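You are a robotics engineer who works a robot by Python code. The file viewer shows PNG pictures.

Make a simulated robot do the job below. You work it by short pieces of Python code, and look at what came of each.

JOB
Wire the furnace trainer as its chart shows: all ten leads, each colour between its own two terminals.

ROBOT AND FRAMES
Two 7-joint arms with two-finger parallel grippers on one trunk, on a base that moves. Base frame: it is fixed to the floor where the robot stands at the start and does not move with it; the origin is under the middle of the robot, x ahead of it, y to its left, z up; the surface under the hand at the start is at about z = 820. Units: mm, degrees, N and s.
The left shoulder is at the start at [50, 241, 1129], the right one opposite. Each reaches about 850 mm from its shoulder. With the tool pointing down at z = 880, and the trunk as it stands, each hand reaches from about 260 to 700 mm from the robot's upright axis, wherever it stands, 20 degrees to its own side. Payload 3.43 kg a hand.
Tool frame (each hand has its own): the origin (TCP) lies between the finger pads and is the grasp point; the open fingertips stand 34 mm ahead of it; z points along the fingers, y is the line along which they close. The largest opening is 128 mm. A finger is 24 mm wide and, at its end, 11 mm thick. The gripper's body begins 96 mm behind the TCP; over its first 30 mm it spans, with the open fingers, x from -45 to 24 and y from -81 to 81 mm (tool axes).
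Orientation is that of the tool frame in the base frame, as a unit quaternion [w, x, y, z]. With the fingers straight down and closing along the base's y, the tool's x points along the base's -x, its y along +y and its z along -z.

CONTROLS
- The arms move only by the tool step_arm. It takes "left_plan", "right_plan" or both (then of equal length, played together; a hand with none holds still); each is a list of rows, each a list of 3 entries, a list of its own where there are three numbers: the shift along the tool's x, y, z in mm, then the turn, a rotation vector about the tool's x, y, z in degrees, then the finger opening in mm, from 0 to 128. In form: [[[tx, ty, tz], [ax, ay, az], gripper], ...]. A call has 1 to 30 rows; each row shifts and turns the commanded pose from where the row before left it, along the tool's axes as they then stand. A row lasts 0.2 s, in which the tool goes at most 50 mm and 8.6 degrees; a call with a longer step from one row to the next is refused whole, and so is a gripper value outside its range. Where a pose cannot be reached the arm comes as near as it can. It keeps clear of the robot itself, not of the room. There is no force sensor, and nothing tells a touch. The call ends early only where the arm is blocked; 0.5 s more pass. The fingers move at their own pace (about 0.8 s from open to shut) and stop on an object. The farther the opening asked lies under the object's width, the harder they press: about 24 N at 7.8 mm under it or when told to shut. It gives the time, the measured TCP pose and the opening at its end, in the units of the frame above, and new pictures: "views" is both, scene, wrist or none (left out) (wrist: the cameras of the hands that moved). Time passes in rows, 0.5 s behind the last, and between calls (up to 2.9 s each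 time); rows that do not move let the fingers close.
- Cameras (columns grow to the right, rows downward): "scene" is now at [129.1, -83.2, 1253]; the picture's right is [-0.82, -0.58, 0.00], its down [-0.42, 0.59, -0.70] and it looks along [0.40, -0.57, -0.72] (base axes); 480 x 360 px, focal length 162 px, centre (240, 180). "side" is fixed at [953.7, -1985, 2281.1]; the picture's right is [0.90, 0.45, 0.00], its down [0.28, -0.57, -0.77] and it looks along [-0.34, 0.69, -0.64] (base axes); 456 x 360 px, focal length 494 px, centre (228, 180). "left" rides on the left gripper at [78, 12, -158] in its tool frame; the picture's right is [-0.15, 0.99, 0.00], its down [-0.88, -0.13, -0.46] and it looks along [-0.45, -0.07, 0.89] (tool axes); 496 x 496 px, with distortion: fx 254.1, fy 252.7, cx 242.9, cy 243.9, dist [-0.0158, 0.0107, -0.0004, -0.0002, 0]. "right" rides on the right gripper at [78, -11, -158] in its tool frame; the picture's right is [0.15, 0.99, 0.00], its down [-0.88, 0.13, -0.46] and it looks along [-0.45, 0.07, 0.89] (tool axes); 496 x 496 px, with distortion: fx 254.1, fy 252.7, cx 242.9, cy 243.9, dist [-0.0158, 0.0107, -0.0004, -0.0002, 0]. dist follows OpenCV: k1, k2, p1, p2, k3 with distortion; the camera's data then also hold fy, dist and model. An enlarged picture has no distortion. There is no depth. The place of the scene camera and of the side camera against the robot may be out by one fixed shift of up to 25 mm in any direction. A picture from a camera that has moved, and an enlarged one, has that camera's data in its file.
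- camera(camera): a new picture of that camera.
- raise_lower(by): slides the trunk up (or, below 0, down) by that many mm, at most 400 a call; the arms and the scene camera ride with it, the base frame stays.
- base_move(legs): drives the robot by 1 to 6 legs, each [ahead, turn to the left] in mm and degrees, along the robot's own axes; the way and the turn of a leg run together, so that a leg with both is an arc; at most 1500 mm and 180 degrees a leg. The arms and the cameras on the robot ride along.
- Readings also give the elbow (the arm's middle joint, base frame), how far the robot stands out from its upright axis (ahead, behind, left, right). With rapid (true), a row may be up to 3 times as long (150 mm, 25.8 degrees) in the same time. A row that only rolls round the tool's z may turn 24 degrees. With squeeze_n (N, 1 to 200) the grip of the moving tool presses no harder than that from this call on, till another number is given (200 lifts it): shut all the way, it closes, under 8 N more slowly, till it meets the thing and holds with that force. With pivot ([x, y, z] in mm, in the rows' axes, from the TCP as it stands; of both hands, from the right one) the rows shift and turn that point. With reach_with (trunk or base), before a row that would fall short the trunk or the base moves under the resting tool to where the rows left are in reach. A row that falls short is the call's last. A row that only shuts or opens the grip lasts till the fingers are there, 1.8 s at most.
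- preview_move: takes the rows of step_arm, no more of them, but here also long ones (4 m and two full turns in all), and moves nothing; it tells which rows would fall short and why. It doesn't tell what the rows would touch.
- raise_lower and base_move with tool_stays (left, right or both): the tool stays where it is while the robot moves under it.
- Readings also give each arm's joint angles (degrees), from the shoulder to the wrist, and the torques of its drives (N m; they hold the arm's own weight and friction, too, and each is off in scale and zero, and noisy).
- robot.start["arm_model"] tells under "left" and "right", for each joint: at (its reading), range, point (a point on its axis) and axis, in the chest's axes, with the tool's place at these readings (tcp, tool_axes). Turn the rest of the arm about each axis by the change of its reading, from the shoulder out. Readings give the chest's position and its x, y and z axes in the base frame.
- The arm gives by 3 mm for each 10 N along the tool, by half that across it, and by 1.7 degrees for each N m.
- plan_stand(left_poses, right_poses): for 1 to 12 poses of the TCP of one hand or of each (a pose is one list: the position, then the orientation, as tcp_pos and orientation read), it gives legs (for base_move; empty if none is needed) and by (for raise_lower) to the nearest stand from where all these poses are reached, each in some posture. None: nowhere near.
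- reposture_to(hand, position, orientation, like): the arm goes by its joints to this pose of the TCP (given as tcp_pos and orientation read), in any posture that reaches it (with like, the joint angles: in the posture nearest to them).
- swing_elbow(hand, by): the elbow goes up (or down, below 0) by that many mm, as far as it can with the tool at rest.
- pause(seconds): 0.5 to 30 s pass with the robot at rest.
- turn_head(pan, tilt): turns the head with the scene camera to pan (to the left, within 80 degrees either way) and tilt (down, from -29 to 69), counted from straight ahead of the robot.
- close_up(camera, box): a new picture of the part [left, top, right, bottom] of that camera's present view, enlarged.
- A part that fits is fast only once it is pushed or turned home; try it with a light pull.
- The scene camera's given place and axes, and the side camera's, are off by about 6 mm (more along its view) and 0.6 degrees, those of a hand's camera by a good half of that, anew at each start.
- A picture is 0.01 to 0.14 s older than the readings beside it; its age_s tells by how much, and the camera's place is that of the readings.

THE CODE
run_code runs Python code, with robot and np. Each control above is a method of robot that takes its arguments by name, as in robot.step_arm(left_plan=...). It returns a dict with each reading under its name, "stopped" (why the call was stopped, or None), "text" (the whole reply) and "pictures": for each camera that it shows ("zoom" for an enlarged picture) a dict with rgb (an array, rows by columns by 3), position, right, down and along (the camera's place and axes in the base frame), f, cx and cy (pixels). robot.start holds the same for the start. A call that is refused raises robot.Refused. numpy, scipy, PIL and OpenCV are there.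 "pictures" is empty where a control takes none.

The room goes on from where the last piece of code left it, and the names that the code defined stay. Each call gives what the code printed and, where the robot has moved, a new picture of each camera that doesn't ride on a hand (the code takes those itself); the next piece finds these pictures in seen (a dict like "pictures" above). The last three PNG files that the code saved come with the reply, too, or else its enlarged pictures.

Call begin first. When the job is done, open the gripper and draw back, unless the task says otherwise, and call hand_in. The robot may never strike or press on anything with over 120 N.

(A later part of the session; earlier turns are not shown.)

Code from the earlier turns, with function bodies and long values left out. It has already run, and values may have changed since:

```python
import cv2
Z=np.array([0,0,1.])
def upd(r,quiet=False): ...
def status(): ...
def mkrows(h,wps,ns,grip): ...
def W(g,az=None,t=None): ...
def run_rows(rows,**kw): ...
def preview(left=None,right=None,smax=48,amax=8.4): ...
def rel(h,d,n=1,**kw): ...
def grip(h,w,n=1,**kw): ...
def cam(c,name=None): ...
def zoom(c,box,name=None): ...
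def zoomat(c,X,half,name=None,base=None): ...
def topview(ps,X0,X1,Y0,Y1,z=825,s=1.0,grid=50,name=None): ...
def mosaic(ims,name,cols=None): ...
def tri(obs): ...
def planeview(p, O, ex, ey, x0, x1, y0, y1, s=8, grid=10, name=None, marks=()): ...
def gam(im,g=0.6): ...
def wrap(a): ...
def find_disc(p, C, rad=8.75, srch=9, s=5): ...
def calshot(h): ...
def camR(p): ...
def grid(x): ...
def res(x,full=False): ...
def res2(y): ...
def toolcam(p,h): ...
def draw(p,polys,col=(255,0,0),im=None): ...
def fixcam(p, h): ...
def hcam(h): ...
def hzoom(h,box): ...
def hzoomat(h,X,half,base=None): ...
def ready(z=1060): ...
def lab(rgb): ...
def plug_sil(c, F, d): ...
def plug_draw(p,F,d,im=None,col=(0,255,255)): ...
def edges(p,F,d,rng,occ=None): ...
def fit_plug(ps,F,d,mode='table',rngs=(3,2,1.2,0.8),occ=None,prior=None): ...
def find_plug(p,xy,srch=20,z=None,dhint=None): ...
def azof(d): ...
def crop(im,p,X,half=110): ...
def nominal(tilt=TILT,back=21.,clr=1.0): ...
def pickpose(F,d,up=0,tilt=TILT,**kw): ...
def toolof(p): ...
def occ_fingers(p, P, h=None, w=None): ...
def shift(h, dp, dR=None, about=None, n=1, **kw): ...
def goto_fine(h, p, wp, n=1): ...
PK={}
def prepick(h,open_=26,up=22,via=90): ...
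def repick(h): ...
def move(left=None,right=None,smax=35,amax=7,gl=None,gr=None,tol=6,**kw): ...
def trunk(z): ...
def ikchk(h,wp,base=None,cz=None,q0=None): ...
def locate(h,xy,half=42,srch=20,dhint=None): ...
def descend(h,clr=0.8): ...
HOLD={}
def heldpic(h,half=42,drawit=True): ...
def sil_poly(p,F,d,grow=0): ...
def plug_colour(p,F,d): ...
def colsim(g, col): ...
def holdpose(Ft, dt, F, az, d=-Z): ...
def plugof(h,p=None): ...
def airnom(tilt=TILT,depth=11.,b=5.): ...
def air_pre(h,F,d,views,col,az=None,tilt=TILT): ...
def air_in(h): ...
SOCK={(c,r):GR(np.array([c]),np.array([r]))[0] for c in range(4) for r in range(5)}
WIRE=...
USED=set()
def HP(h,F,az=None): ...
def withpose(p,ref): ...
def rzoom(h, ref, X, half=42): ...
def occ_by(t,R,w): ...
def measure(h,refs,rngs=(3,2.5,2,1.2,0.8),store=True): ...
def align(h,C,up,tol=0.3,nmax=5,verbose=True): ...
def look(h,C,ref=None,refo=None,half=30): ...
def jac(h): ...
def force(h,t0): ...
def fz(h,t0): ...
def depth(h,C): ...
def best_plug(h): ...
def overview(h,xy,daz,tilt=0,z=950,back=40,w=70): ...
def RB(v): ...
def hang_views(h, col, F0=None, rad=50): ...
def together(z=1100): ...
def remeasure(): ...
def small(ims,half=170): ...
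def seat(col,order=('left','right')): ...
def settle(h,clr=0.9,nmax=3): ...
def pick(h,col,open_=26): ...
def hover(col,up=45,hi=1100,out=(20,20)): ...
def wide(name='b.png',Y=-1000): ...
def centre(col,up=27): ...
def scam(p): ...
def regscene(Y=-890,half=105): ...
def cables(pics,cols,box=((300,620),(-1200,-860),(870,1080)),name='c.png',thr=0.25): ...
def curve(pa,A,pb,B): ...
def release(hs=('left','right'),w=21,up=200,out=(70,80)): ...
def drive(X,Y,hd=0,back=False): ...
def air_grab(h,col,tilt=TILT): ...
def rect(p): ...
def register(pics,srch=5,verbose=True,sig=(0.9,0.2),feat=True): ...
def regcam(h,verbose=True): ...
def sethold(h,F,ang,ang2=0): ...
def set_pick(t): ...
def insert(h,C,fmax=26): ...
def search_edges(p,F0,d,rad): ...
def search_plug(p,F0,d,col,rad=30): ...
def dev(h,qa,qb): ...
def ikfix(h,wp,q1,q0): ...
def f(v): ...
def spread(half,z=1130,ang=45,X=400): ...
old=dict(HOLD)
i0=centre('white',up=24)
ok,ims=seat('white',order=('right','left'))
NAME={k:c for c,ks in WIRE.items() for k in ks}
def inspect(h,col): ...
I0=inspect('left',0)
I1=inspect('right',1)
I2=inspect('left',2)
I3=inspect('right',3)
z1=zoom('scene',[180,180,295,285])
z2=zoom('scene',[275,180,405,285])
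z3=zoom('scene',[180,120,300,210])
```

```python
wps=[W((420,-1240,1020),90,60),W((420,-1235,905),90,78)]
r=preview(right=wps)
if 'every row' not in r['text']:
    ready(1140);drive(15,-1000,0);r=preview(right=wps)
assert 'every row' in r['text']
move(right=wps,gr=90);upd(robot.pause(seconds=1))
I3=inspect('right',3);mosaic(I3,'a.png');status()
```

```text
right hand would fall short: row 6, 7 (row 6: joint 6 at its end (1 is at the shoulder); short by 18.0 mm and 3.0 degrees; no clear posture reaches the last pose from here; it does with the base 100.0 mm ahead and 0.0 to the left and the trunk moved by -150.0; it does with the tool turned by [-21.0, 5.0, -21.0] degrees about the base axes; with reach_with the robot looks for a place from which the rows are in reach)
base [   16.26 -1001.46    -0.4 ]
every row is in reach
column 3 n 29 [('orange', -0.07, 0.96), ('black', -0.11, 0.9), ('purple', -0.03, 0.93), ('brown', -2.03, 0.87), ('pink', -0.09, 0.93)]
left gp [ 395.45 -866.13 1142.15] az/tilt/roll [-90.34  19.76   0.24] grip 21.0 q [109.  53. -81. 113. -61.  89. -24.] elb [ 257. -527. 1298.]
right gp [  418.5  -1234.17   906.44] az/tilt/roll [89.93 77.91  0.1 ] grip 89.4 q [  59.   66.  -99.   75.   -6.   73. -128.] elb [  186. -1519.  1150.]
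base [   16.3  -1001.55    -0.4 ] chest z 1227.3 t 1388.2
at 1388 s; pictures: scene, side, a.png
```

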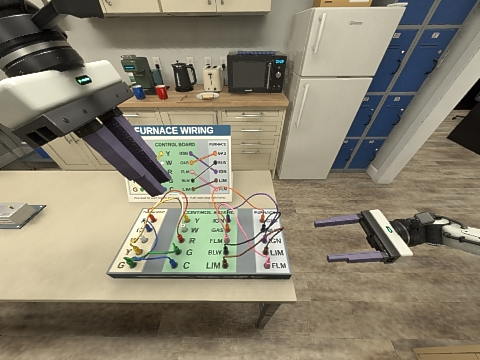

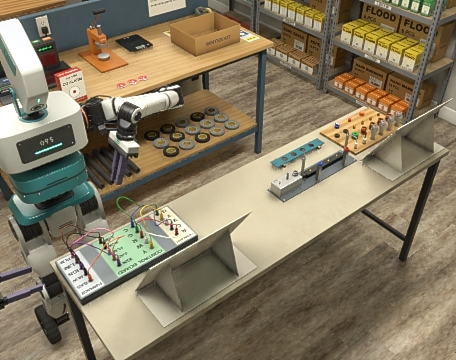

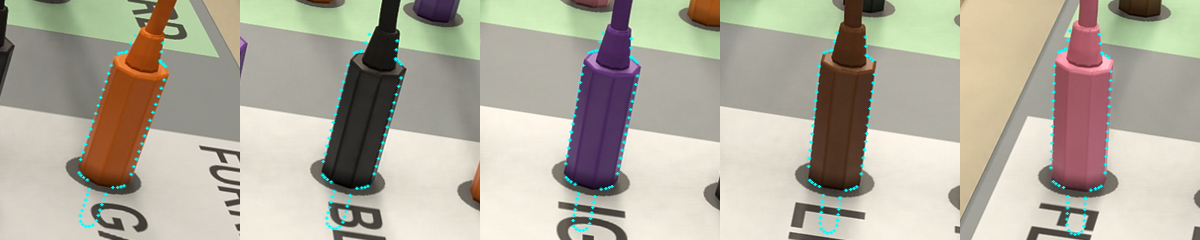

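```python
move(right=[W((400,-1250,1030),90,55),W((360,-1200,1150),90,25)],left=[W((380,-850,1160),-90,25),W((360,-800,1160),-90,25)],gl=128,gr=128)
upd(robot.base_move(legs=[[-120,0]]));upd(robot.pause(seconds=5))
z1=zoomat('scene',(440,-890,900),75);z2=zoom('side',[260,90,456,245])
z0=np.asarray(robot.start['pictures']['side']['rgb'])[90:245,260:456];z0=cv2.resize(z0.astype('uint8'),(456,360),interpolation=cv2.INTER_CUBIC)
mosaic([z1,z2,z0],'a.png');status()
```

```text
left gp [ 240.18 -800.59 1159.94] az/tilt/roll [-89.62  25.1    0.04] grip 127.8 q [108.  69. -76. 118. -54.  93. -32.] elb [  65. -479. 1272.]
right gp [  243.34 -1200.76  1148.61] az/tilt/roll [90.07 24.93  0.01] grip 127.5 q [108.  69. -78. 119. -55.  90. -33.] elb [   64. -1524.  1272.]
base [ -107.26 -1003.      -0.1 ] chest z 1226.9 t 1397.1
at 1397 s; pictures: scene, side, a.png
```

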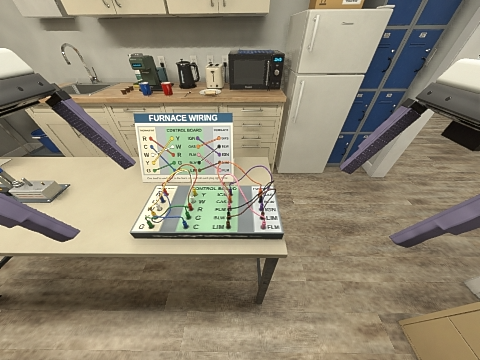

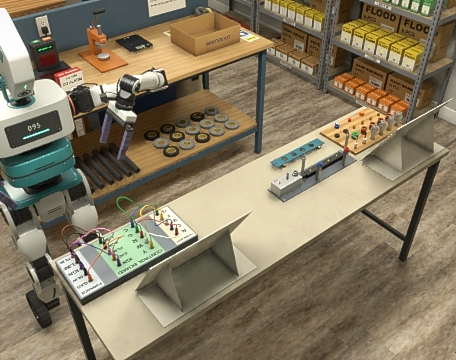

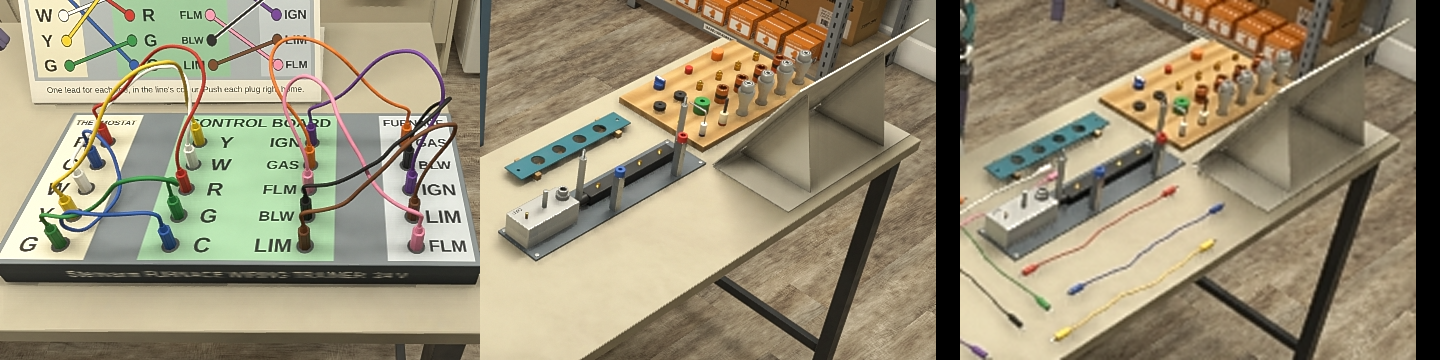

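Request:
hand_in()

```text
Handed in.
```

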